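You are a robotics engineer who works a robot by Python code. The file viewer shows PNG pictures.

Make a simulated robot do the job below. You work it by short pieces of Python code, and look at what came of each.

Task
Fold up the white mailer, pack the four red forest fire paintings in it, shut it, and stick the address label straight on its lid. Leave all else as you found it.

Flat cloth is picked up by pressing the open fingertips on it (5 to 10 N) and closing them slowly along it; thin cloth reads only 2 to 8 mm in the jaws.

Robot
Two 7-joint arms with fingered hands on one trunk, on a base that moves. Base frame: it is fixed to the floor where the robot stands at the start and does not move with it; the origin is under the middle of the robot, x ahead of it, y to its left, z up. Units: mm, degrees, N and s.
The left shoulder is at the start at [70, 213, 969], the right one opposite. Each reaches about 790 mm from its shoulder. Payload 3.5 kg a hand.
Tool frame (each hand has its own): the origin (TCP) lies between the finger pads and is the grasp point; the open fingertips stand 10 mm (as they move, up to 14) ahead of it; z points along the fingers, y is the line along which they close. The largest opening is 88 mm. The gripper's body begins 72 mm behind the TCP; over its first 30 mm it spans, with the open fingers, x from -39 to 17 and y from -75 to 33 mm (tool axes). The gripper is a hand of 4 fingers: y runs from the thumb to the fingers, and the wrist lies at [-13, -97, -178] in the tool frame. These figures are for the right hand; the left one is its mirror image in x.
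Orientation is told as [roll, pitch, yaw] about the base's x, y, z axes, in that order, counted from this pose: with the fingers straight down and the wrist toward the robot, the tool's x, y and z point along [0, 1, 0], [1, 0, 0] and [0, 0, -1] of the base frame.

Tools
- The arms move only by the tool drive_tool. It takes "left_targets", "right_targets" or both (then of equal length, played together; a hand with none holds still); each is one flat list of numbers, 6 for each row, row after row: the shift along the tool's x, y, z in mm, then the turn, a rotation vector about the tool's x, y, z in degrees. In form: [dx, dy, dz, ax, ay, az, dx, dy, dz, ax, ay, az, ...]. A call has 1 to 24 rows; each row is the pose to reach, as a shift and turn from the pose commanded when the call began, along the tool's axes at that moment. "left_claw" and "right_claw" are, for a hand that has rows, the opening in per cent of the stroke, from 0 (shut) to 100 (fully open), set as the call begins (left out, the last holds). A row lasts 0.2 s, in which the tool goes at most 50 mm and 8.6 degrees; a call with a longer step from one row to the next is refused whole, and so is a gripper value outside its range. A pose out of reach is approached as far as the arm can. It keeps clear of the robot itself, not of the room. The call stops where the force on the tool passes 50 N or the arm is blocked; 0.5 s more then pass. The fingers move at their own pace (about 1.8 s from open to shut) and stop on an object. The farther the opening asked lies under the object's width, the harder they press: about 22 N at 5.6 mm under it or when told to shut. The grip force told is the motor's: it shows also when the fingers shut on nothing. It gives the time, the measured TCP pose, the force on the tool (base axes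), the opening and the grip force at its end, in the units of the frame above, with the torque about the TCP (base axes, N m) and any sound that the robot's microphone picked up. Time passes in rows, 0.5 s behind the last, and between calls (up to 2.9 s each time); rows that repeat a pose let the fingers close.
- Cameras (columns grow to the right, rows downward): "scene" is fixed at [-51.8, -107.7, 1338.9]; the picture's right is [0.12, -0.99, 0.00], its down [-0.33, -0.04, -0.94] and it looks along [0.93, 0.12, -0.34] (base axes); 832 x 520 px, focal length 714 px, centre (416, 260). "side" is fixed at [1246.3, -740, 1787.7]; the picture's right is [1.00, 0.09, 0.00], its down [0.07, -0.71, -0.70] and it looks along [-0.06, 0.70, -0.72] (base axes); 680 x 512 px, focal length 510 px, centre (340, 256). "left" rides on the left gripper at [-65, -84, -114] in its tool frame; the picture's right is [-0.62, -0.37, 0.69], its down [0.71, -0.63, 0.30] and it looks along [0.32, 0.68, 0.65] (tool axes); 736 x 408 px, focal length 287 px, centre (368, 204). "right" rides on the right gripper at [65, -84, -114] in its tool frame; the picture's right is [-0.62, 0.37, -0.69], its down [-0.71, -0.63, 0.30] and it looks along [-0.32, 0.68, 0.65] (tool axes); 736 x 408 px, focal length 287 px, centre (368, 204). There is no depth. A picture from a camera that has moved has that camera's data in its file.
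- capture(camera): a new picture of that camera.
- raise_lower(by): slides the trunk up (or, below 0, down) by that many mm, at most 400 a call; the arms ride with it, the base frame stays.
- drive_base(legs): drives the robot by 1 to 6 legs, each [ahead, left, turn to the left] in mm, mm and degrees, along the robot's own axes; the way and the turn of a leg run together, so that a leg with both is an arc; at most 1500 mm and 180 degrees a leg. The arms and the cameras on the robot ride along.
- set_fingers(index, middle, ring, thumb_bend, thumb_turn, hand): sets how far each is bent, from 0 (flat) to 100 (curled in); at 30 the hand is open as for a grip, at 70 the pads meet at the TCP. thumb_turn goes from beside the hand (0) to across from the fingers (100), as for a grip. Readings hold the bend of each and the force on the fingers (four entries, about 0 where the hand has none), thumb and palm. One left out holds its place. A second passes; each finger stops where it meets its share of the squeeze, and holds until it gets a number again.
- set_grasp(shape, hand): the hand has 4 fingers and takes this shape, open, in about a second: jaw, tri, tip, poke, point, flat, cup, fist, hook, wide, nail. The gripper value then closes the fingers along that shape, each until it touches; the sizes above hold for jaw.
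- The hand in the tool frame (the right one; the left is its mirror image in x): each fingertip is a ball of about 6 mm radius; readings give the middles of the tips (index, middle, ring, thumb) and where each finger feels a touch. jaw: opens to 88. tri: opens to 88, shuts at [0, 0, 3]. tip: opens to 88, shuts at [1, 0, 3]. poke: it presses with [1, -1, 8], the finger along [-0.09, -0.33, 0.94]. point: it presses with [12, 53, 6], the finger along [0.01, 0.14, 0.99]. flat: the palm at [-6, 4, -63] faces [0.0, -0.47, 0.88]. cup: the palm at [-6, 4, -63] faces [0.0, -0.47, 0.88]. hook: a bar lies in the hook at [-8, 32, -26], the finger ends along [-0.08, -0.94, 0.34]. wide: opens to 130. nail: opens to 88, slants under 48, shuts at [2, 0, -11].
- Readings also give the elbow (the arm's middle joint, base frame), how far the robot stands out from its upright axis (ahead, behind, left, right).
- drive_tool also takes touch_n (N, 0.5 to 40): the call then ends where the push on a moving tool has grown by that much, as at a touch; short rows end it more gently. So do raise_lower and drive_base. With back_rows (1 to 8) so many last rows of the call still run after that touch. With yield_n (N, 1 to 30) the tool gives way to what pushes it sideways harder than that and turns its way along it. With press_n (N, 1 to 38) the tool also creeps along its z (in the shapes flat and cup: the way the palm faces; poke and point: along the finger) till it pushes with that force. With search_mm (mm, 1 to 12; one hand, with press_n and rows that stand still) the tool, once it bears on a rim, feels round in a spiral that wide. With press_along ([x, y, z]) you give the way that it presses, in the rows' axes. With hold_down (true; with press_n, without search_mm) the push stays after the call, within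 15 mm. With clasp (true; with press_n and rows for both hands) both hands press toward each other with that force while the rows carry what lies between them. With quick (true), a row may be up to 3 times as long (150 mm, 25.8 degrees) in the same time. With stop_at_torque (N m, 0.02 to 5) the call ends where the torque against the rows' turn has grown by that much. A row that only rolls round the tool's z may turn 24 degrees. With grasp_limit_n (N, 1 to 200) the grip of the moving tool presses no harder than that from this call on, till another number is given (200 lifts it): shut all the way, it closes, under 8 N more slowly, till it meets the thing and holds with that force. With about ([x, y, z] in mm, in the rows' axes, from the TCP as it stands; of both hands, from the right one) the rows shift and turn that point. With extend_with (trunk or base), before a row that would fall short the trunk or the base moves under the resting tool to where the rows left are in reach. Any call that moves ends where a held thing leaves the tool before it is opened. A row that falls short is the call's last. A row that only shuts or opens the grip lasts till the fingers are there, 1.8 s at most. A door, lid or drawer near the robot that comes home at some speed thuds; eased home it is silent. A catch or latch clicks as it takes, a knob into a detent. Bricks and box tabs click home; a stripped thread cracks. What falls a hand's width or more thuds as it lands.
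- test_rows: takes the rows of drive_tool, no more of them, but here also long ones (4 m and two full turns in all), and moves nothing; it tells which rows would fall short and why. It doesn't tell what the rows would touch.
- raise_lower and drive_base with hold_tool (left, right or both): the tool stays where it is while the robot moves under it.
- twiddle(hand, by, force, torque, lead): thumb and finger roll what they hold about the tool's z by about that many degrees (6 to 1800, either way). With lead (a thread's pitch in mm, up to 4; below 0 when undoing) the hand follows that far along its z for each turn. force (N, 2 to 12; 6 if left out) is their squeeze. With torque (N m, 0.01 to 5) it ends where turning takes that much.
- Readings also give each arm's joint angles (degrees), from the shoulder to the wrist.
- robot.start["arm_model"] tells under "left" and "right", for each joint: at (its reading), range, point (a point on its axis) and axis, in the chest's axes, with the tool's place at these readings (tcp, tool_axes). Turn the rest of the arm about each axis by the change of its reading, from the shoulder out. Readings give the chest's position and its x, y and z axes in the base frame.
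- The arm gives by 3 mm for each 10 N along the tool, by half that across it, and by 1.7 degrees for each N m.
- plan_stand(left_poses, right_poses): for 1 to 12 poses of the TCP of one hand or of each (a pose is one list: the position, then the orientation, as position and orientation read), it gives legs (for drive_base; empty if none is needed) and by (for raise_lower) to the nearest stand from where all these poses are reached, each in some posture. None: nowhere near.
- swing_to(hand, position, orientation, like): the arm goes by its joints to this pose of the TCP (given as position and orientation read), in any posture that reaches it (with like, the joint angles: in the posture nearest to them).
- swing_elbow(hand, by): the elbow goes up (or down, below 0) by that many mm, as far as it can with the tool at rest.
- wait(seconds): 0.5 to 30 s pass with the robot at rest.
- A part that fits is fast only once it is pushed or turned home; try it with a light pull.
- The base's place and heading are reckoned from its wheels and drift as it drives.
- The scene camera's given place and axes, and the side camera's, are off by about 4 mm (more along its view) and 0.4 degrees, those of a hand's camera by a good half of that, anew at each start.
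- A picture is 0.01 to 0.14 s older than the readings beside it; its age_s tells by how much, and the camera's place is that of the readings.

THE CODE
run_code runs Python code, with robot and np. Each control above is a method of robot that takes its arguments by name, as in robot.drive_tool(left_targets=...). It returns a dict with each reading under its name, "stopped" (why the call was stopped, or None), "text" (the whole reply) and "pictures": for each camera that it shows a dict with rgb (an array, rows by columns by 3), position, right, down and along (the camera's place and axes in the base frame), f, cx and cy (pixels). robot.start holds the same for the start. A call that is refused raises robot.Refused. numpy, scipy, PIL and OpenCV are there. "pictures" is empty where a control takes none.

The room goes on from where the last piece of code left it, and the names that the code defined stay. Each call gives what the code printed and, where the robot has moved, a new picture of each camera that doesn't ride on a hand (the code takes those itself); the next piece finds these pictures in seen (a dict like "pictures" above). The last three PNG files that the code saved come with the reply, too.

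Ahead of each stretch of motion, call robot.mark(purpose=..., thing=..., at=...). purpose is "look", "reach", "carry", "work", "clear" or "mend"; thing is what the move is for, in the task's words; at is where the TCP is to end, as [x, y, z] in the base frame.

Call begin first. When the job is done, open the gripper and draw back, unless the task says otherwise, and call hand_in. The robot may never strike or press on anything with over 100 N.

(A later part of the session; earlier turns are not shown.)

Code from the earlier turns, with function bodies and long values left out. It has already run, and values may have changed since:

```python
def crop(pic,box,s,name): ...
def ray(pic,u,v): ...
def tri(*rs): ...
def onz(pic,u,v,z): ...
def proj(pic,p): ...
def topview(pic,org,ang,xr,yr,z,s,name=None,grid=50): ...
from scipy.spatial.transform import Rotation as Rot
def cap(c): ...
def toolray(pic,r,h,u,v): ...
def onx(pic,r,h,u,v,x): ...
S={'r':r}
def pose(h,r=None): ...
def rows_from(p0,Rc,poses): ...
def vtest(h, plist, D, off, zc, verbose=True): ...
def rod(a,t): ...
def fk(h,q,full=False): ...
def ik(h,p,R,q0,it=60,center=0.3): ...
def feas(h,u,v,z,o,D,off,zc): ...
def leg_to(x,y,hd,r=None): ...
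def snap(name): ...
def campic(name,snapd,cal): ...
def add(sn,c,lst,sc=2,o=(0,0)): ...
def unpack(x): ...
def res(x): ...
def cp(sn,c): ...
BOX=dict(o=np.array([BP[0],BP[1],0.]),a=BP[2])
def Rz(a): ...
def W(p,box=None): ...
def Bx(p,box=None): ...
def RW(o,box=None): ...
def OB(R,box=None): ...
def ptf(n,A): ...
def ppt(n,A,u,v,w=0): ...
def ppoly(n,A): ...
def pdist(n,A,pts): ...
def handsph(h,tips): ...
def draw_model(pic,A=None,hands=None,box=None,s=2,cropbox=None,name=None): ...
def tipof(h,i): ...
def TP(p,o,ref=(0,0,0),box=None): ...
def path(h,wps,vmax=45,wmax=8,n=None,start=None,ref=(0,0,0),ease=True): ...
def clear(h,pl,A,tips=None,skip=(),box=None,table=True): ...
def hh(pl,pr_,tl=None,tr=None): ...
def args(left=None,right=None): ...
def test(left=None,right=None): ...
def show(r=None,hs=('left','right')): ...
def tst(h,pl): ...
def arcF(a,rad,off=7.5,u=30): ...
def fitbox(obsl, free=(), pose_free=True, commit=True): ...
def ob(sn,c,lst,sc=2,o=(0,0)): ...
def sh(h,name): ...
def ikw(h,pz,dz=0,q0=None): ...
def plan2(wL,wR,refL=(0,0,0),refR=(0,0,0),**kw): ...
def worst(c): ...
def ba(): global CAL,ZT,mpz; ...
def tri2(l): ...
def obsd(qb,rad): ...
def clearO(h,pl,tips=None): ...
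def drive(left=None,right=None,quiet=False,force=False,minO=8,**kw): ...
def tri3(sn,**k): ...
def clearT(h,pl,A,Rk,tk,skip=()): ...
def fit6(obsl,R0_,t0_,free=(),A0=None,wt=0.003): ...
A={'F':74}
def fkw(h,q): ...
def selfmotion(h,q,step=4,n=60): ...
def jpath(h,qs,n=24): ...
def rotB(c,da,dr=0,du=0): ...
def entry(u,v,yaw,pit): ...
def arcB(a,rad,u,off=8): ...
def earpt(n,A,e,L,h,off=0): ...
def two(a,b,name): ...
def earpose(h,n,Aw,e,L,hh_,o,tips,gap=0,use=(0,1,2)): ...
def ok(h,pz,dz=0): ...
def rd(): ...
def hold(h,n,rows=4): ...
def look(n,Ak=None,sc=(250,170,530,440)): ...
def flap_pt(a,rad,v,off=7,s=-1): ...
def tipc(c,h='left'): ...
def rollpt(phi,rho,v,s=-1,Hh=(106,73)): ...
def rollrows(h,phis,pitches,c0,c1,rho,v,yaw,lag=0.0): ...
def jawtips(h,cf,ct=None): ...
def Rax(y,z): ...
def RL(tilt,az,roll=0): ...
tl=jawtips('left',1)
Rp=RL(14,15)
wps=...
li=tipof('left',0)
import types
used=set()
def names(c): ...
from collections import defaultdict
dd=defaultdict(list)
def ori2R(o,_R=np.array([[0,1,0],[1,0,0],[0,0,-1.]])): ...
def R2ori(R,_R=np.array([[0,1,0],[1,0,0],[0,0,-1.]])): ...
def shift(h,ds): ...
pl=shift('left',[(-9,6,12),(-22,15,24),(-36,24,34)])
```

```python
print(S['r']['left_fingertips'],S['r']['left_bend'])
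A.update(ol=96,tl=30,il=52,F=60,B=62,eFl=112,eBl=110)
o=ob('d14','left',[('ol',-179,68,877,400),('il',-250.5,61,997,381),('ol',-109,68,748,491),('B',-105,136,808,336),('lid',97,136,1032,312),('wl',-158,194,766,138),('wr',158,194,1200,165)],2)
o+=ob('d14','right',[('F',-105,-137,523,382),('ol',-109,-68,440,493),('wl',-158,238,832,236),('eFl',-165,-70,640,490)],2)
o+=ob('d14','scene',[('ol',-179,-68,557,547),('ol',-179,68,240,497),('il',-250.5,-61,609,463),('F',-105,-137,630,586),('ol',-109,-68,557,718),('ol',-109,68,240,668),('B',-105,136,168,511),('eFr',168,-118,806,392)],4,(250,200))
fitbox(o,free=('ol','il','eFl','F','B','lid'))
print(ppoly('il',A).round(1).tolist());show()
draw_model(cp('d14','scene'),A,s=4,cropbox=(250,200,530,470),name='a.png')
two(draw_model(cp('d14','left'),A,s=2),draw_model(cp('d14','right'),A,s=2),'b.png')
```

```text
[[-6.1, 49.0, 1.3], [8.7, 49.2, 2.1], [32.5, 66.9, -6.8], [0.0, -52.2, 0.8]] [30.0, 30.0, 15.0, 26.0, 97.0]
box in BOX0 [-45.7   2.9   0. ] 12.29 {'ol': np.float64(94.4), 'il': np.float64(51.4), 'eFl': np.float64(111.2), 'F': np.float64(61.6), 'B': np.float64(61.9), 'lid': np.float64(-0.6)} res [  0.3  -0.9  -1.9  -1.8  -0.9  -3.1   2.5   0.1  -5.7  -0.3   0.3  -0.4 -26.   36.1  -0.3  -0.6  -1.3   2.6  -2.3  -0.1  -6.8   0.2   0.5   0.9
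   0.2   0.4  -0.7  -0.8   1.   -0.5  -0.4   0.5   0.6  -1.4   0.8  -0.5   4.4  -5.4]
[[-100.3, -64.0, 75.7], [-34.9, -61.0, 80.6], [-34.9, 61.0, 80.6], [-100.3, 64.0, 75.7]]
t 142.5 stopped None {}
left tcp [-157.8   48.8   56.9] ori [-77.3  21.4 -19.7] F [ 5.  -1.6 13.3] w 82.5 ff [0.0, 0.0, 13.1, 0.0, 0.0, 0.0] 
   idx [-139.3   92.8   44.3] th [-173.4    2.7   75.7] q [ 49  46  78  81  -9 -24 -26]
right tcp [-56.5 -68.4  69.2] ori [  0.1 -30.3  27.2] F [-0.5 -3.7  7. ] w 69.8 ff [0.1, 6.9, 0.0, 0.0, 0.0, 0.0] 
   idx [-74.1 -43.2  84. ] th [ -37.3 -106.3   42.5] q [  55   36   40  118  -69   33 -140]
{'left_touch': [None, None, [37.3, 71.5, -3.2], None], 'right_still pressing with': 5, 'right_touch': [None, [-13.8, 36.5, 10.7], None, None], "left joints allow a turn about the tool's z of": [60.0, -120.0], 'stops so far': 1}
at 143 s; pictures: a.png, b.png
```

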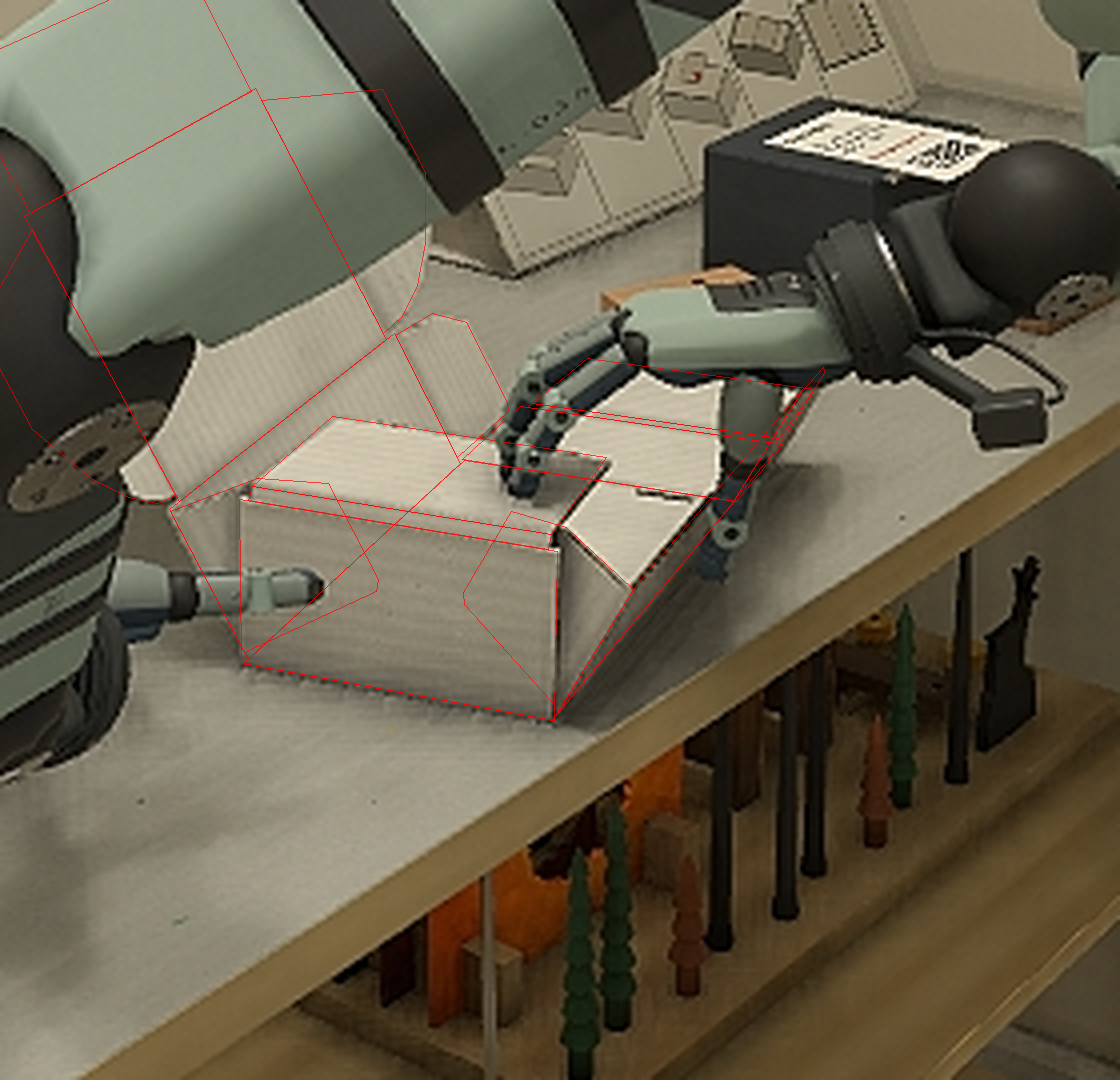

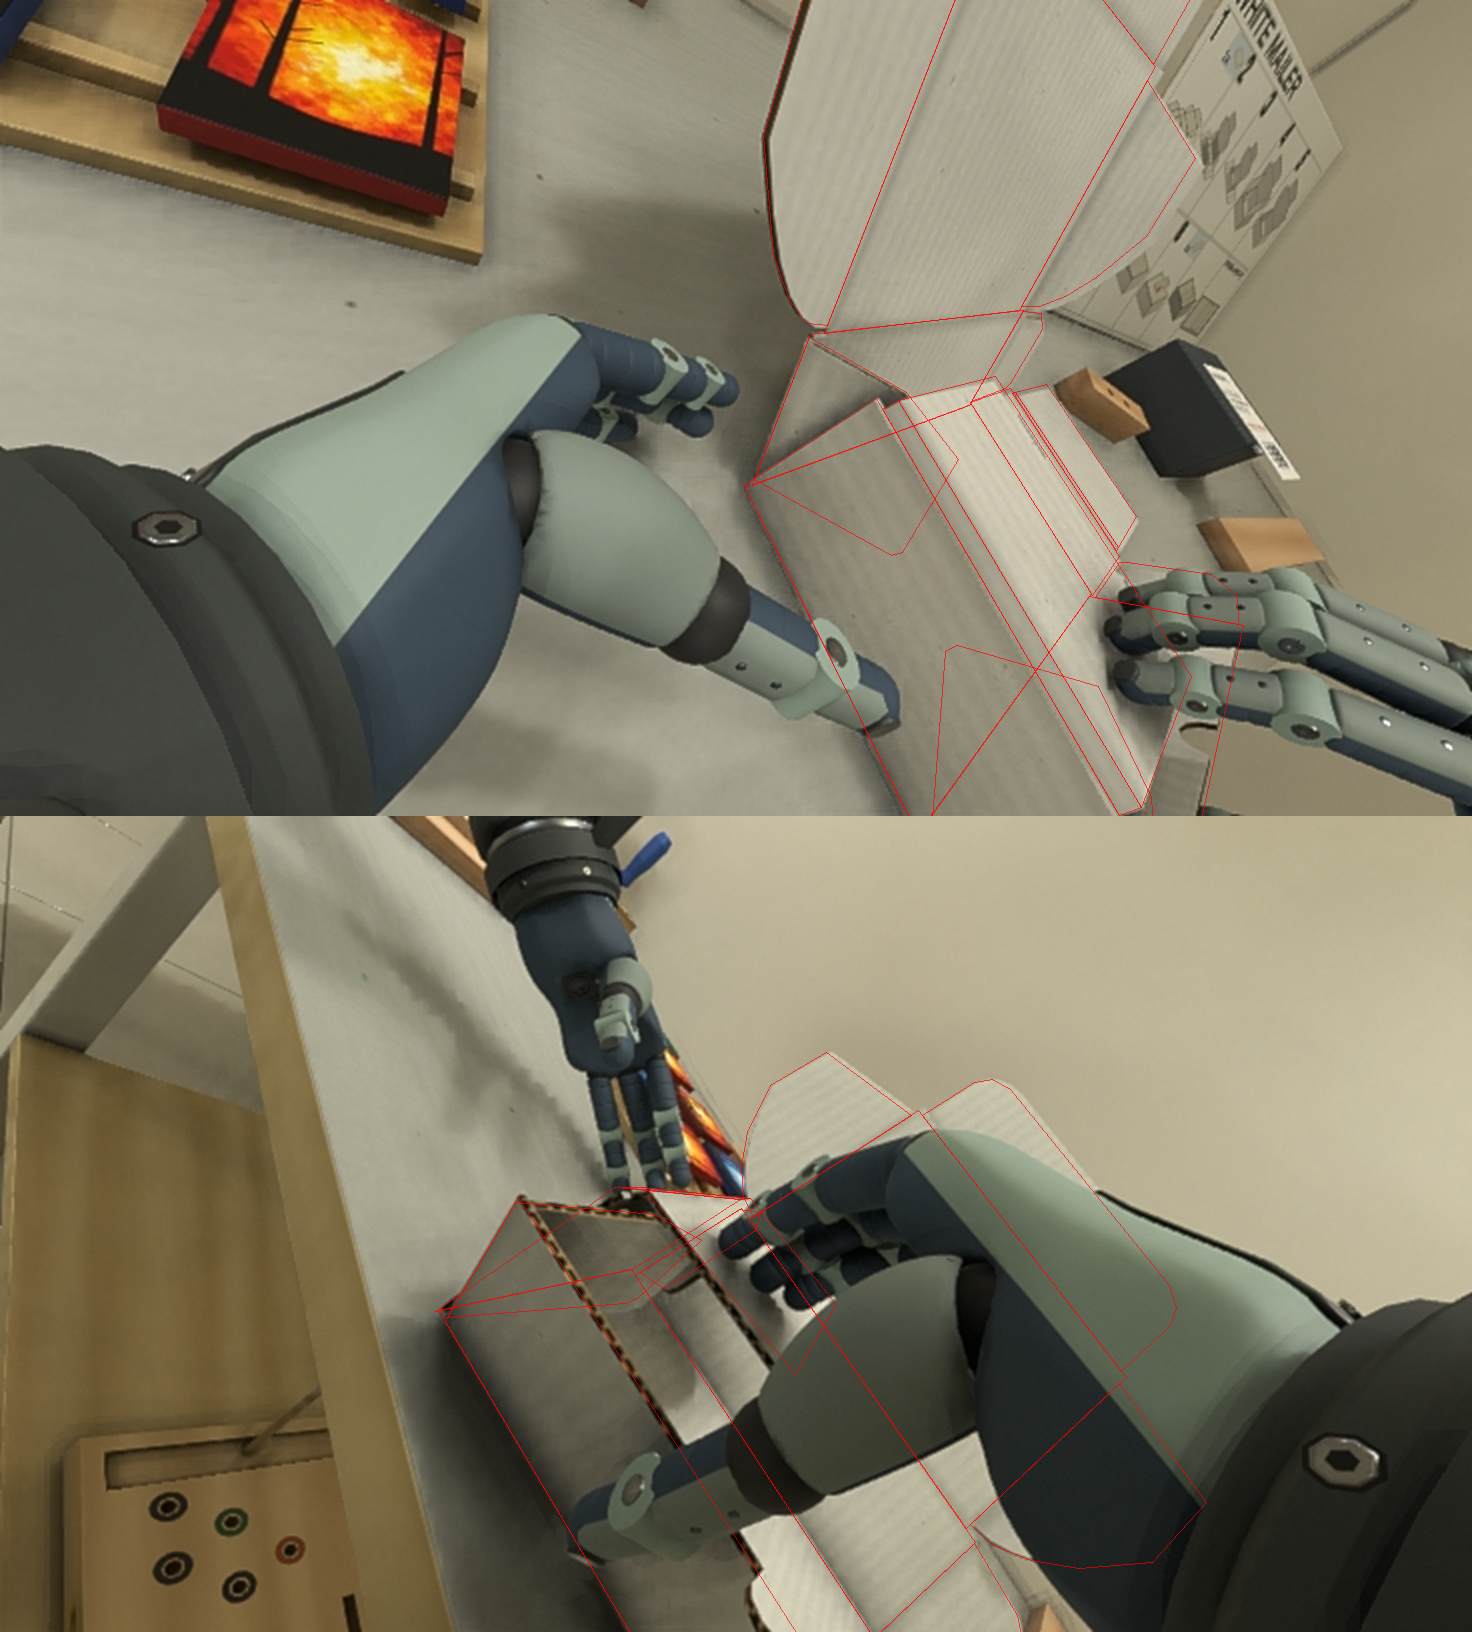

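```python
Rp=RL(14,15);li=np.array(tl[0])
pl=path('left',[TP((-140,106,56),Rp,li)],ref=li,vmax=20,wmax=6)
print(clear('left',pl,A,tips=tl),tst('left',pl))
drive(left=pl);print(S['r']['left_fingertips']);show(hs=('right',))
```

```text
[(13, 'ringT', 'table'), (16, 'ringT', 'table'), (19, 'ringT', 'table'), (18, 'idxT', 'wl'), (17, 'idxT', 'wl')] every row is in reach
t 144.2 stopped None {}
left tcp [-163.3   60.2   43.8] ori [-74.9   1.6 -14.3] F [-0.2 -0.1  0.1] w 81.8 ff [0.0, 0.0, 0.0, 0.0, 0.1, 0.0] 
   idx [-148.5  107.1   47.9] th [-174.5   12.    44.9] q [ 39  44  82  75 -26 -24 -41]
{'right_still pressing with': 5, 'right_touch': [None, [-12.8, 36.2, 10.7], None, None], "left joints allow a turn about the tool's z of": [40.0, -140.0], 'stops so far': 1}
[[-6.1, 49.0, 1.3], [8.7, 49.2, 2.1], [23.5, 50.0, 0.5], [0.0, -49.5, 1.1]]
t 144.2 stopped None {}
right tcp [-57.5 -65.7  68. ] ori [ -0.  -30.3  27.1] F [1.6 0.8 6.2] w 71.8 ff [0.1, 6.5, 0.0, 0.0, 0.0, 0.0] 
   idx [-78.4 -40.2  83.3] th [ -38.4 -103.7   41.3] q [  55   36   40  118  -69   33 -140]
{'right_still pressing with': 5, 'right_touch': [None, [-12.8, 36.2, 10.7], None, None], "left joints allow a turn about the tool's z of": [40.0, -140.0], 'stops so far': 1}
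at 144 s; pictures: scene, side
```

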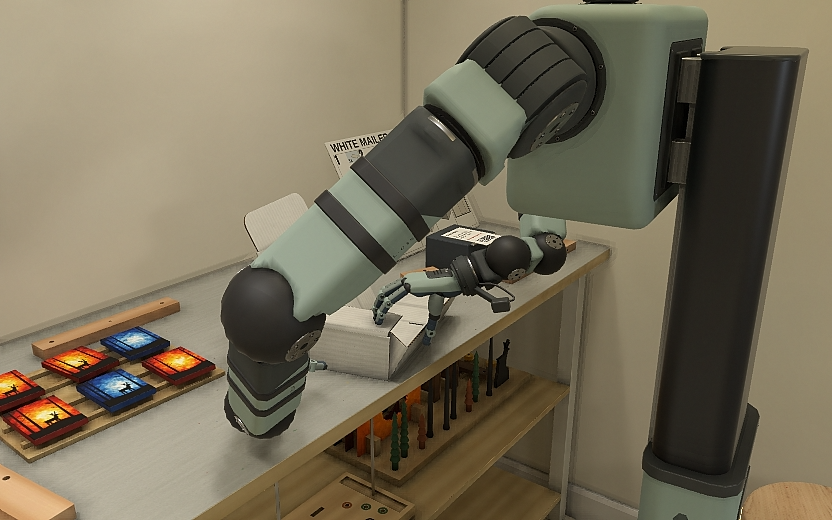

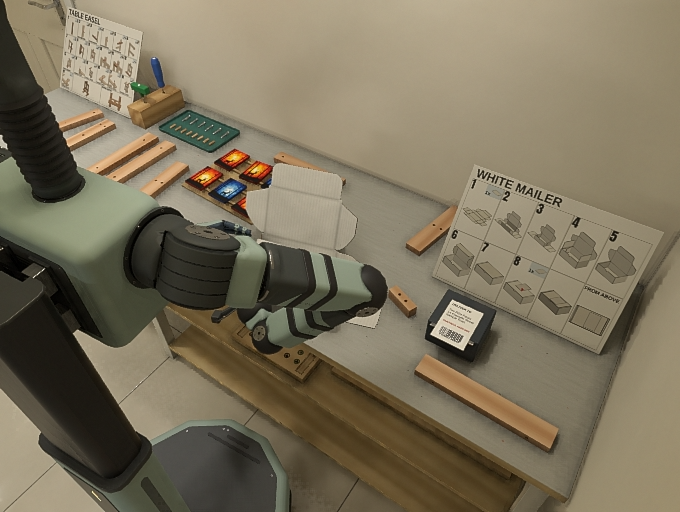

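```python
li=tipof('left',0)
pl=path('left',[TP((-118,107,46),Rp,li),TP(arcB(62,57,-91,11),Rp,li)],ref=li,vmax=22)
print(clear('left',pl,A),[Bx(pl[-1][0]+Rp@t).round() for t in tl])
robot.mark(purpose='reach',thing='back left corner of the white mailer',at=pl[-1][0].tolist())
drive(left=pl)
snap('d15a')
robot.mark(purpose='work',thing='push the front wall upright',at=pose('right')[0].tolist())
S['r']=robot.set_fingers(thumb_bend=62,hand='right');show();print(S['r']['right_fingertips'],S['r']['right_bend'])
look('d15',dict(A,F=85,eFl=100),sc=(250,200,530,470))
```

```text
[(13, 'ringT', 'table'), (11, 'ringT', 'table'), (6, 'idxT', 'B'), (3, 'idx', 'B')] [array([-90., 104.,  45.]), array([-92., 105.,  32.]), array([-99., 107.,  18.]), array([-117.,    7.,   40.])]
t 145.7 stopped None {}
left tcp [-104.5   56.9   40.1] ori [-75.9   0.5 -15.2] F [ 0.8 -0.4  0.1] w 81.8 ff [0.0, 0.0, 0.0, 0.1, 0.1, 0.1] 
   idx [-89.  103.5  45.2] th [-116.4    8.8   40.2] q [ 39  36  81  72 -27 -21 -42]
{'right_still pressing with': 5, 'right_touch': [[4.5, 35.9, 7.3], None, [-22.4, 34.3, 5.0], None], "left joints allow a turn about the tool's z of": [40.0, -120.0], 'stops so far': 1}
t 147.1 stopped None {}
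left tcp [-105.6   57.3   40.1] ori [-76.3   0.2 -15.2] F [-0.2  2.2 -0.7] w 80.6 ff [2.9, 0.1, 0.1, 0.0, 0.0, 0.1] 
   idx [-89.5 105.9  44. ] th [-118.1    8.    39.6] q [ 39  35  82  71 -27 -21 -41]
right tcp [-56.6 -68.5  66.5] ori [  0.1 -30.   27.1] F [ 1.  -3.6  2.4] w 39.1 ff [1.7, 7.8, 0.0, 0.0, 8.2, 0.1] 
   idx [-77.3 -40.4  82.3] th [-50.3 -78.7  55.2] q [  55   36   40  118  -69   33 -140]
{'left_mean force': [-0.01, 1.55, -0.02], 'left_touch': [[-8.1, 42.7, -13.6], None, None, None], 'right_mean force': [0.02, -2.11, 2.7], 'right_touch': [[6.6, 35.5, 7.2], [-9.5, 39.4, 9.7], None, [-2.0, -12.1, 4.9]], 'stops so far': 1}
[[5.5, 37.8, 3.5], [-8.6, 39.7, 3.0], [-24.1, 36.4, 0.5], [-1.0, -16.0, 3.8]] [41.0, 39.0, 42.0, 67.0, 100.0]
at 147 s; pictures: scene, side, a.png, b.png
```

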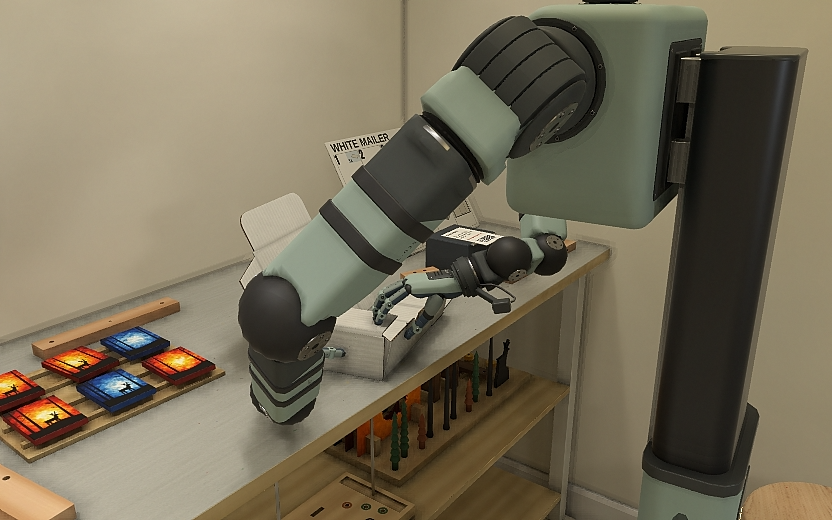

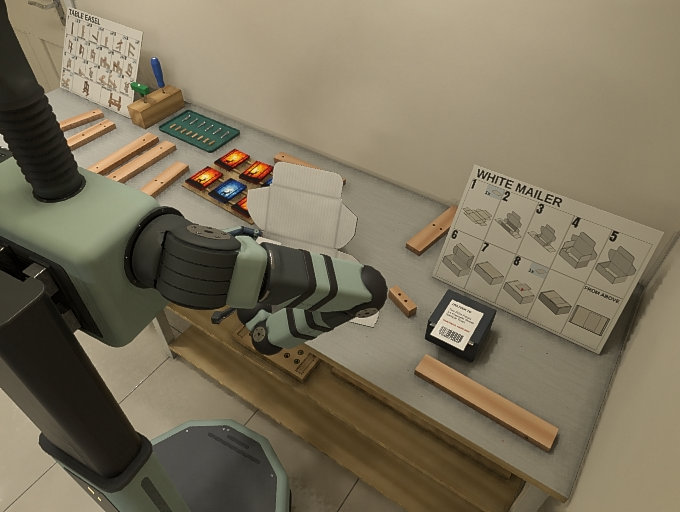

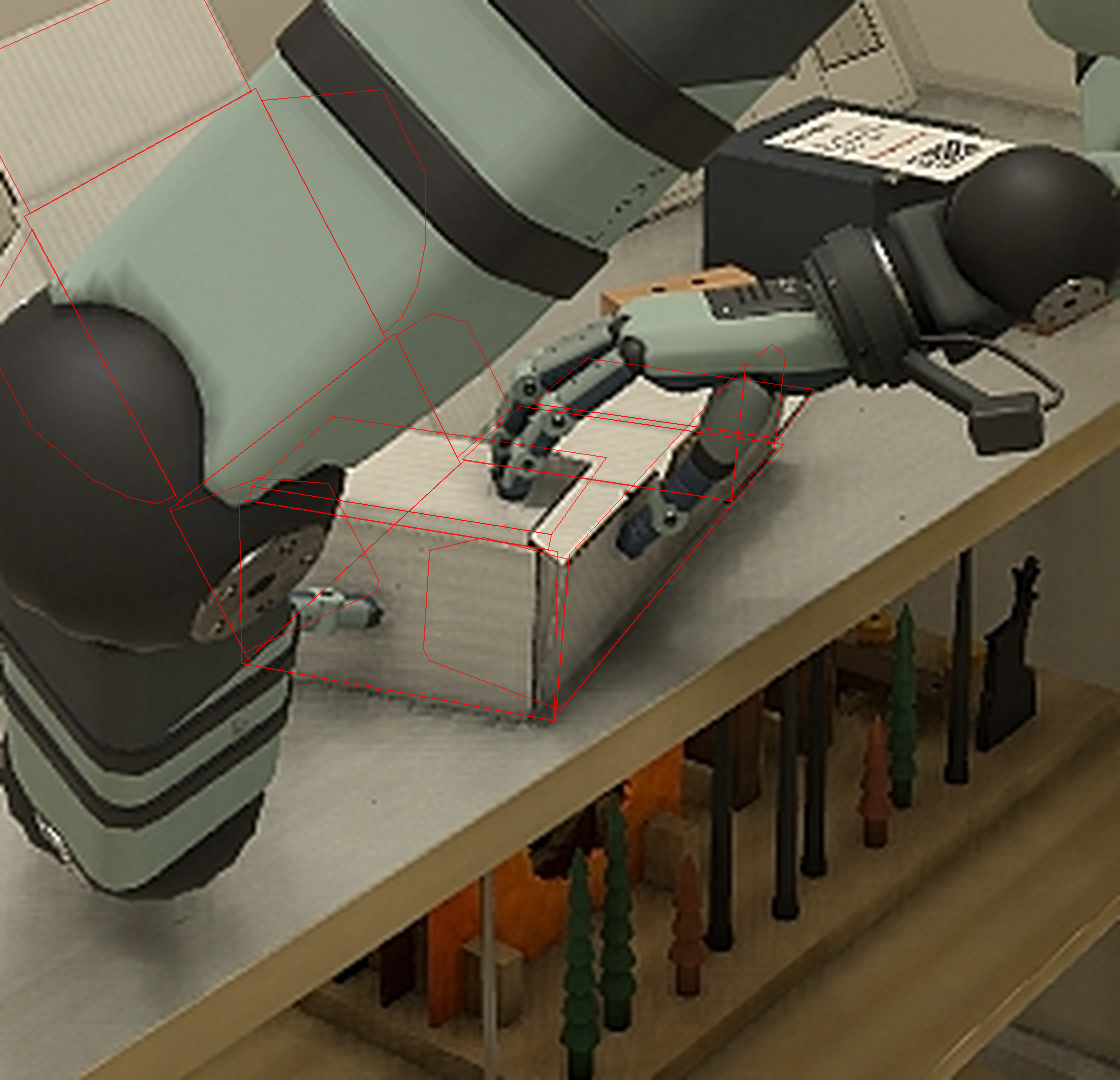

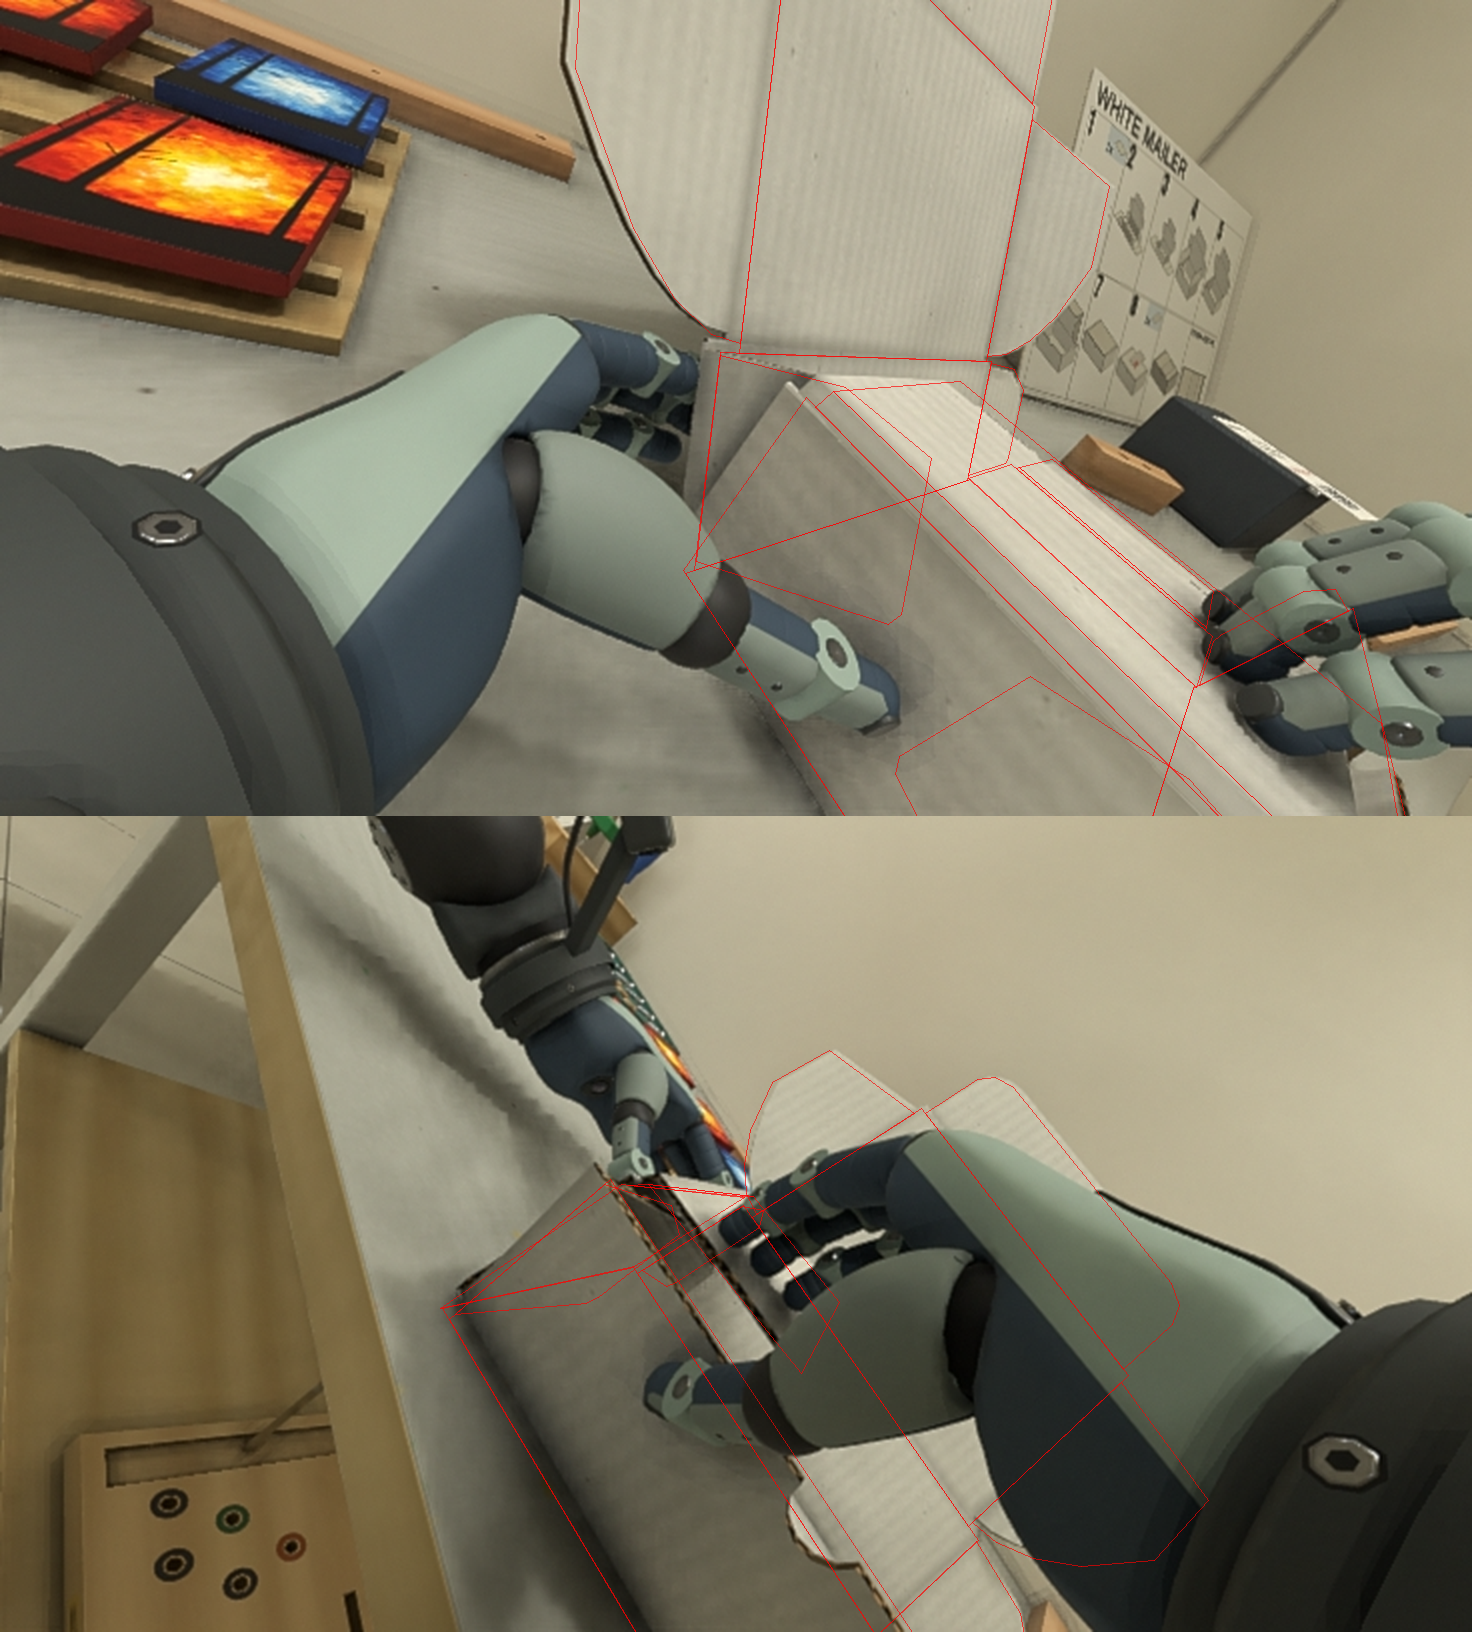

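```python
A.update(F=80,eFl=105)
def refit(sn,L=(),R=(),C=(),free=(),sc=(250,200),**k):
    o=ob(sn,'left',L,2)+ob(sn,'right',[(a,b,c,x,y-816) for a,b,c,x,y in R],2)+ob(sn,'scene',C,4,sc)
    fitbox(o,free=free,**k)
    draw_model(cp(sn,'scene'),A,s=4,cropbox=(sc[0],sc[1],sc[0]+280,sc[1]+270),name='a.png')
    two(draw_model(cp(sn,'left'),A,s=2),draw_model(cp(sn,'right'),A,s=2),'b.png')
refit('d15',L=[('ol',-179,68,789,383),('il',-250.5,61,947,382),('B',-105,136,704,342),('lid',97,136,990,357),('wl',-158,194,564,62),('wr',158,194,1110,186)],
 R=[('F',-105,-137,597,1164),('ol',-109,-68,457,1291),('wl',-158,238,828,1052)],
 C=[('ol',-179,-68,535,548),('il',-250.5,-61,594,461),('F',-105,-137,567,562),('ol',-109,-68,535,712)],free=('ol','il','F','B','lid'))
print(ppoly('il',A).round(1).tolist());show()
```

```text
box in BOX0 [-50.    5.3   0. ] 10.68 {'ol': np.float64(94.8), 'il': np.float64(52.0), 'F': np.float64(79.2), 'B': np.float64(62.8), 'lid': np.float64(-1.7)} res [ 0.9 -0.  -0.9 -1.6  3.8 -0.6 -0.9  2.2 -0.  -3.7 -6.9 41.1 -0.3 -0.  -4.4  1.3  2.   0.4  1.   1.4 -0.5  1.1 -1.   0.2 -0.   2.9]
[[-99.8, -64.0, 75.7], [-34.4, -61.0, 79.4], [-34.4, 61.0, 79.4], [-99.8, 64.0, 75.7]]
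t 147.1 stopped None {}
left tcp [-103.5   51.1   40.1] ori [-76.3   0.2 -13.6] F [-0.3  2.2 -0.7] w 80.6 ff [2.9, 0.1, 0.1, 0.0, 0.0, 0.1] 
   idx [-88.7 100.2  44. ] th [-114.5    1.5   39.6] q [ 39  35  82  71 -27 -21 -41]
right tcp [-50.9 -73.3  66.5] ori [  0.1 -30.   28.7] F [ 1.1 -3.5  2.4] w 39.1 ff [1.7, 7.8, 0.0, 0.0, 8.2, 0.1] 
   idx [-72.4 -45.7  82.3] th [-44.3 -83.3  55.2] q [  55   36   40  118  -69   33 -140]
{'left_mean force': [-0.01, 1.55, -0.02], 'left_touch': [[-8.1, 42.7, -13.6], None, None, None], 'right_mean force': [0.02, -2.11, 2.7], 'right_touch': [[6.6, 35.5, 7.2], [-9.5, 39.4, 9.7], None, [-2.0, -12.1, 4.9]], 'stops so far': 1}
at 147 s; pictures: a.png, b.png
```

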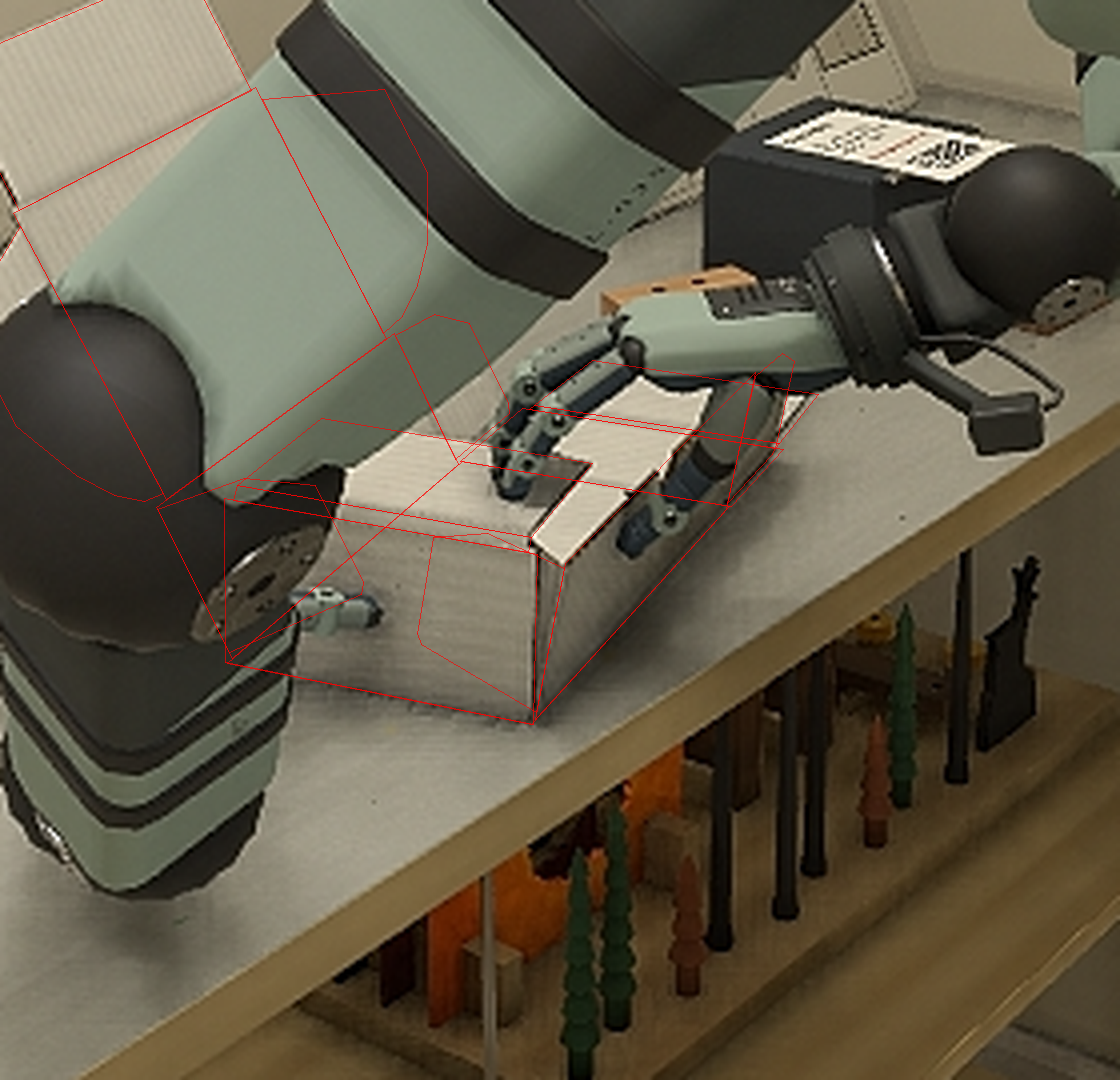

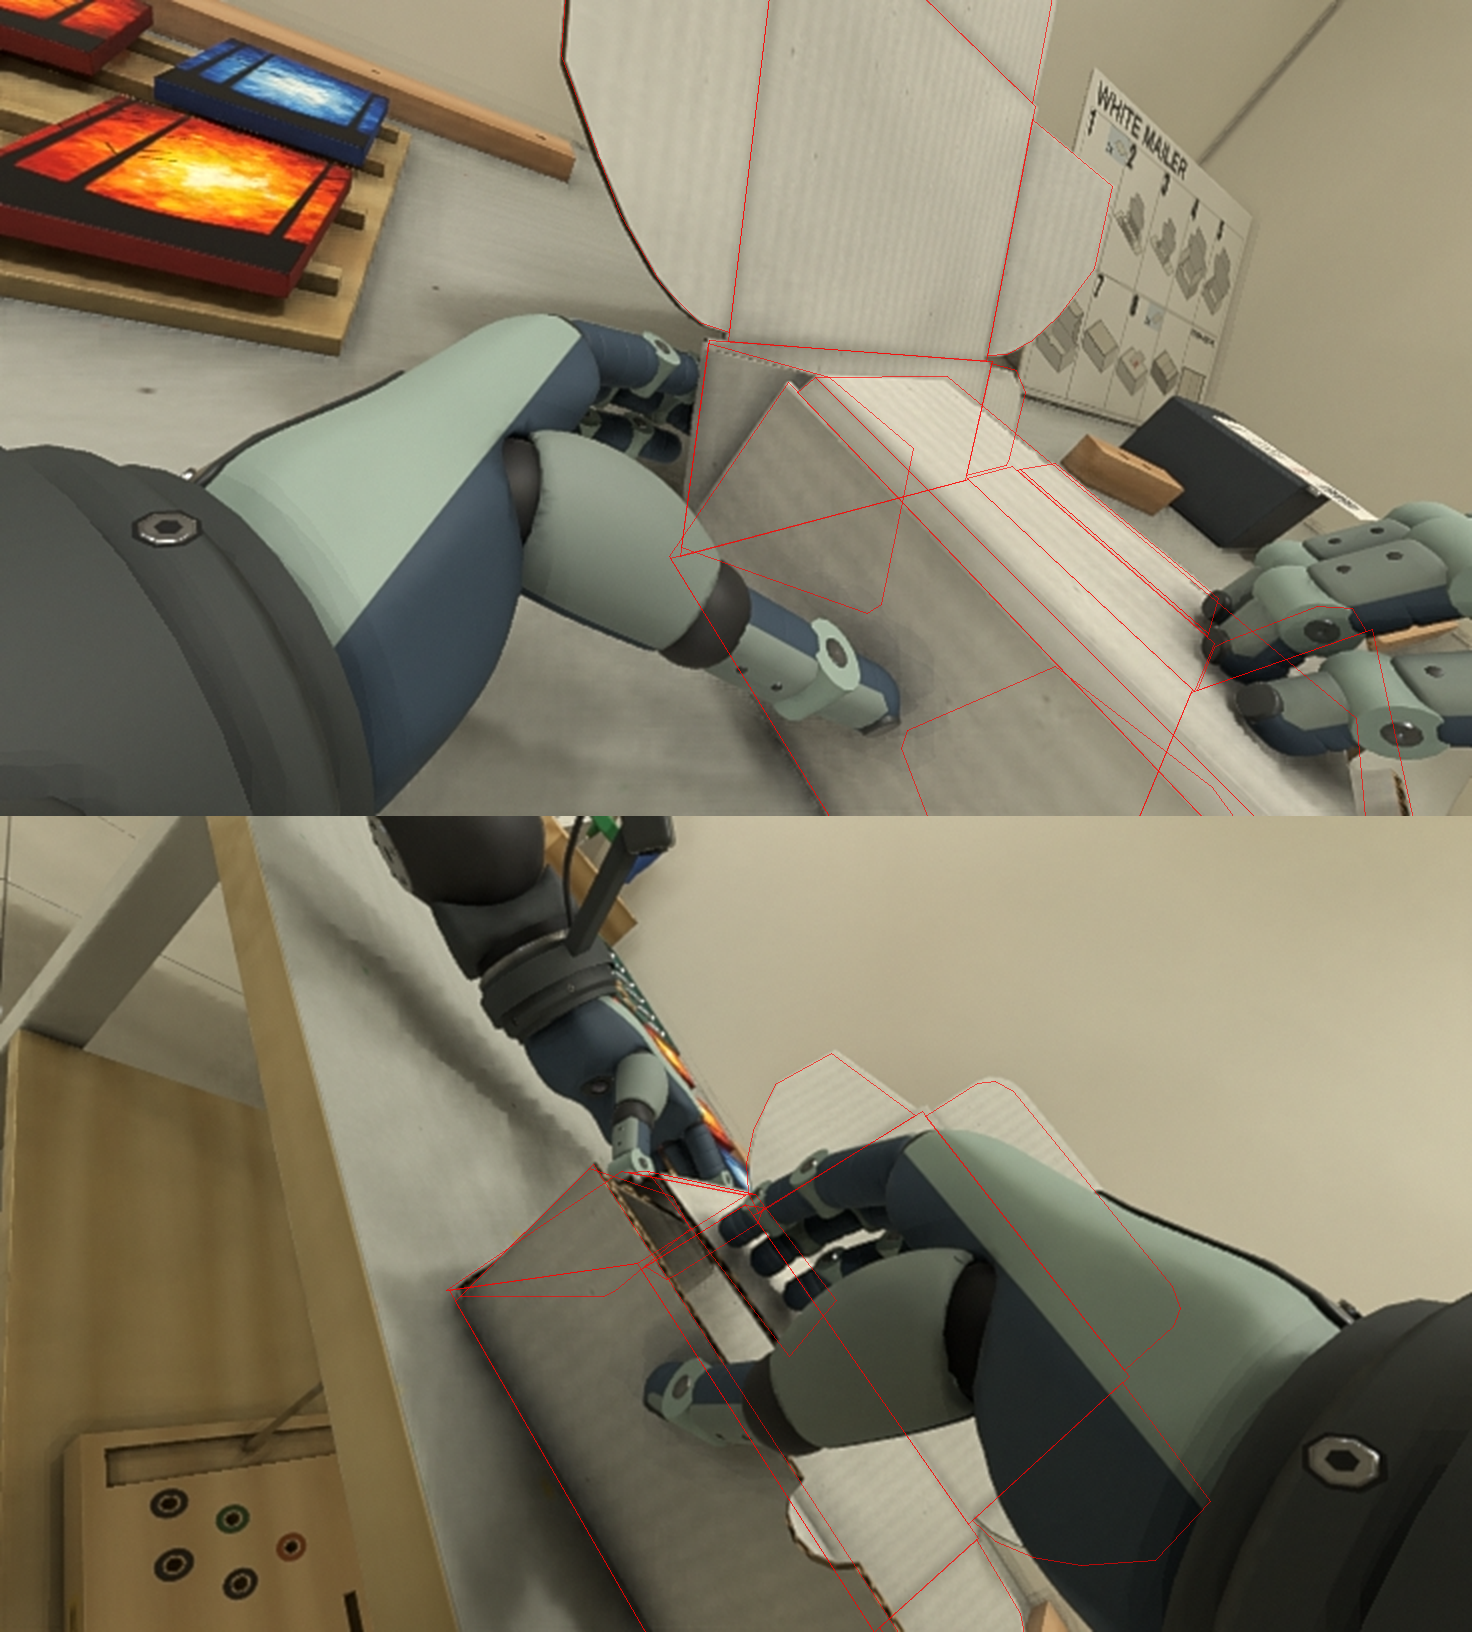

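```python
S['r']=robot.set_fingers(index=31,middle=31,ring=31,hand='right');show();print(S['r']['right_fingertips'],S['r']['right_bend'])
snap('d16a')
pl=shift('left',[(-.5,-4,2.3),(-1,-8,4.4),(-1.5,-12,6.2),(-2,-16,7.8)])
robot.mark(purpose='work',thing='push the back wall upright',at=pl[-1][0].tolist())
drive(left=pl);show(hs=('right',))
look('d16',dict(A,B=78),sc=(250,200,530,470))
```

```text
t 150.5 stopped None {}
left tcp [-103.8   50.4   40. ] ori [-76.2   0.2 -13.5] F [-0.1  1.4 -0.5] w 80.7 ff [1.0, 0.0, 0.1, 0.1, 0.2, 0.1] 
   idx [-89.2  86.9  43.9] th [-114.7    0.8   39.5] q [ 39  35  82  71 -27 -21 -41]
right tcp [-50.9 -71.8  64.9] ori [  0.3 -29.8  28.8] F [ 1.  -0.7  1.9] w 49.8 ff [0.1, 0.9, 0.6, 0.1, 0.2, 0.0] 
   idx [-75.8 -35.5  86. ] th [-44.2 -84.1  54.1] q [  55   36   40  118  -69   33 -140]
{'left_mean force': [0.41, 2.33, -0.64], 'left_touch': [[-7.2, 35.0, 5.0], None, None, None], 'right_mean force': [-0.97, -2.2, 4.39], 'right_touch': [None, [-6.3, 46.4, 5.8], [-23.0, 46.4, 4.1], None], 'stops so far': 1}
[[4.3, 48.5, 3.4], [-5.2, 48.8, 1.9], [-23.1, 49.0, -0.2], [0.1, -17.5, 2.4]] [32.0, 31.0, 31.0, 49.0, 100.0]
t 152.0 stopped None {}
left tcp [-104.7   35.2   47.6] ori [-76.2   0.3 -13.5] F [ 0.1  1.  -0.7] w 84.5 ff [1.1, 0.0, 0.0, 0.1, 0.0, 0.0] 
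   idx [-90.5  73.9  50.3] th [-115.7  -14.4   47.2] q [ 39  38  80  77 -28 -18 -43]
{'left_touch': [[-5.4, 36.2, 5.3], None, None, None], 'right_touch': [[5.9, 44.1, 7.8], [-8.6, 46.8, 8.1], None, [-5.3, -9.5, 3.9]], "left joints allow a turn about the tool's z of": [50.0, -130.0], 'stops so far': 1}
t 152.0 stopped None {}
right tcp [-51.1 -71.7  65. ] ori [  0.2 -29.8  28.7] F [-0.2 -0.9  1.8] w 46.6 ff [0.4, 1.7, 0.0, 0.1, 1.2, 0.1] 
   idx [-75.7 -36.9  86.1] th [-43.6 -82.1  56. ] q [  55   35   40  118  -69   33 -140]
{'left_touch': [[-5.4, 36.2, 5.3], None, None, None], 'right_touch': [[5.9, 44.1, 7.8], [-8.6, 46.8, 8.1], None, [-5.3, -9.5, 3.9]], "left joints allow a turn about the tool's z of": [50.0, -130.0], 'stops so far': 1}
at 152 s; pictures: scene, side, a.png, b.png
```

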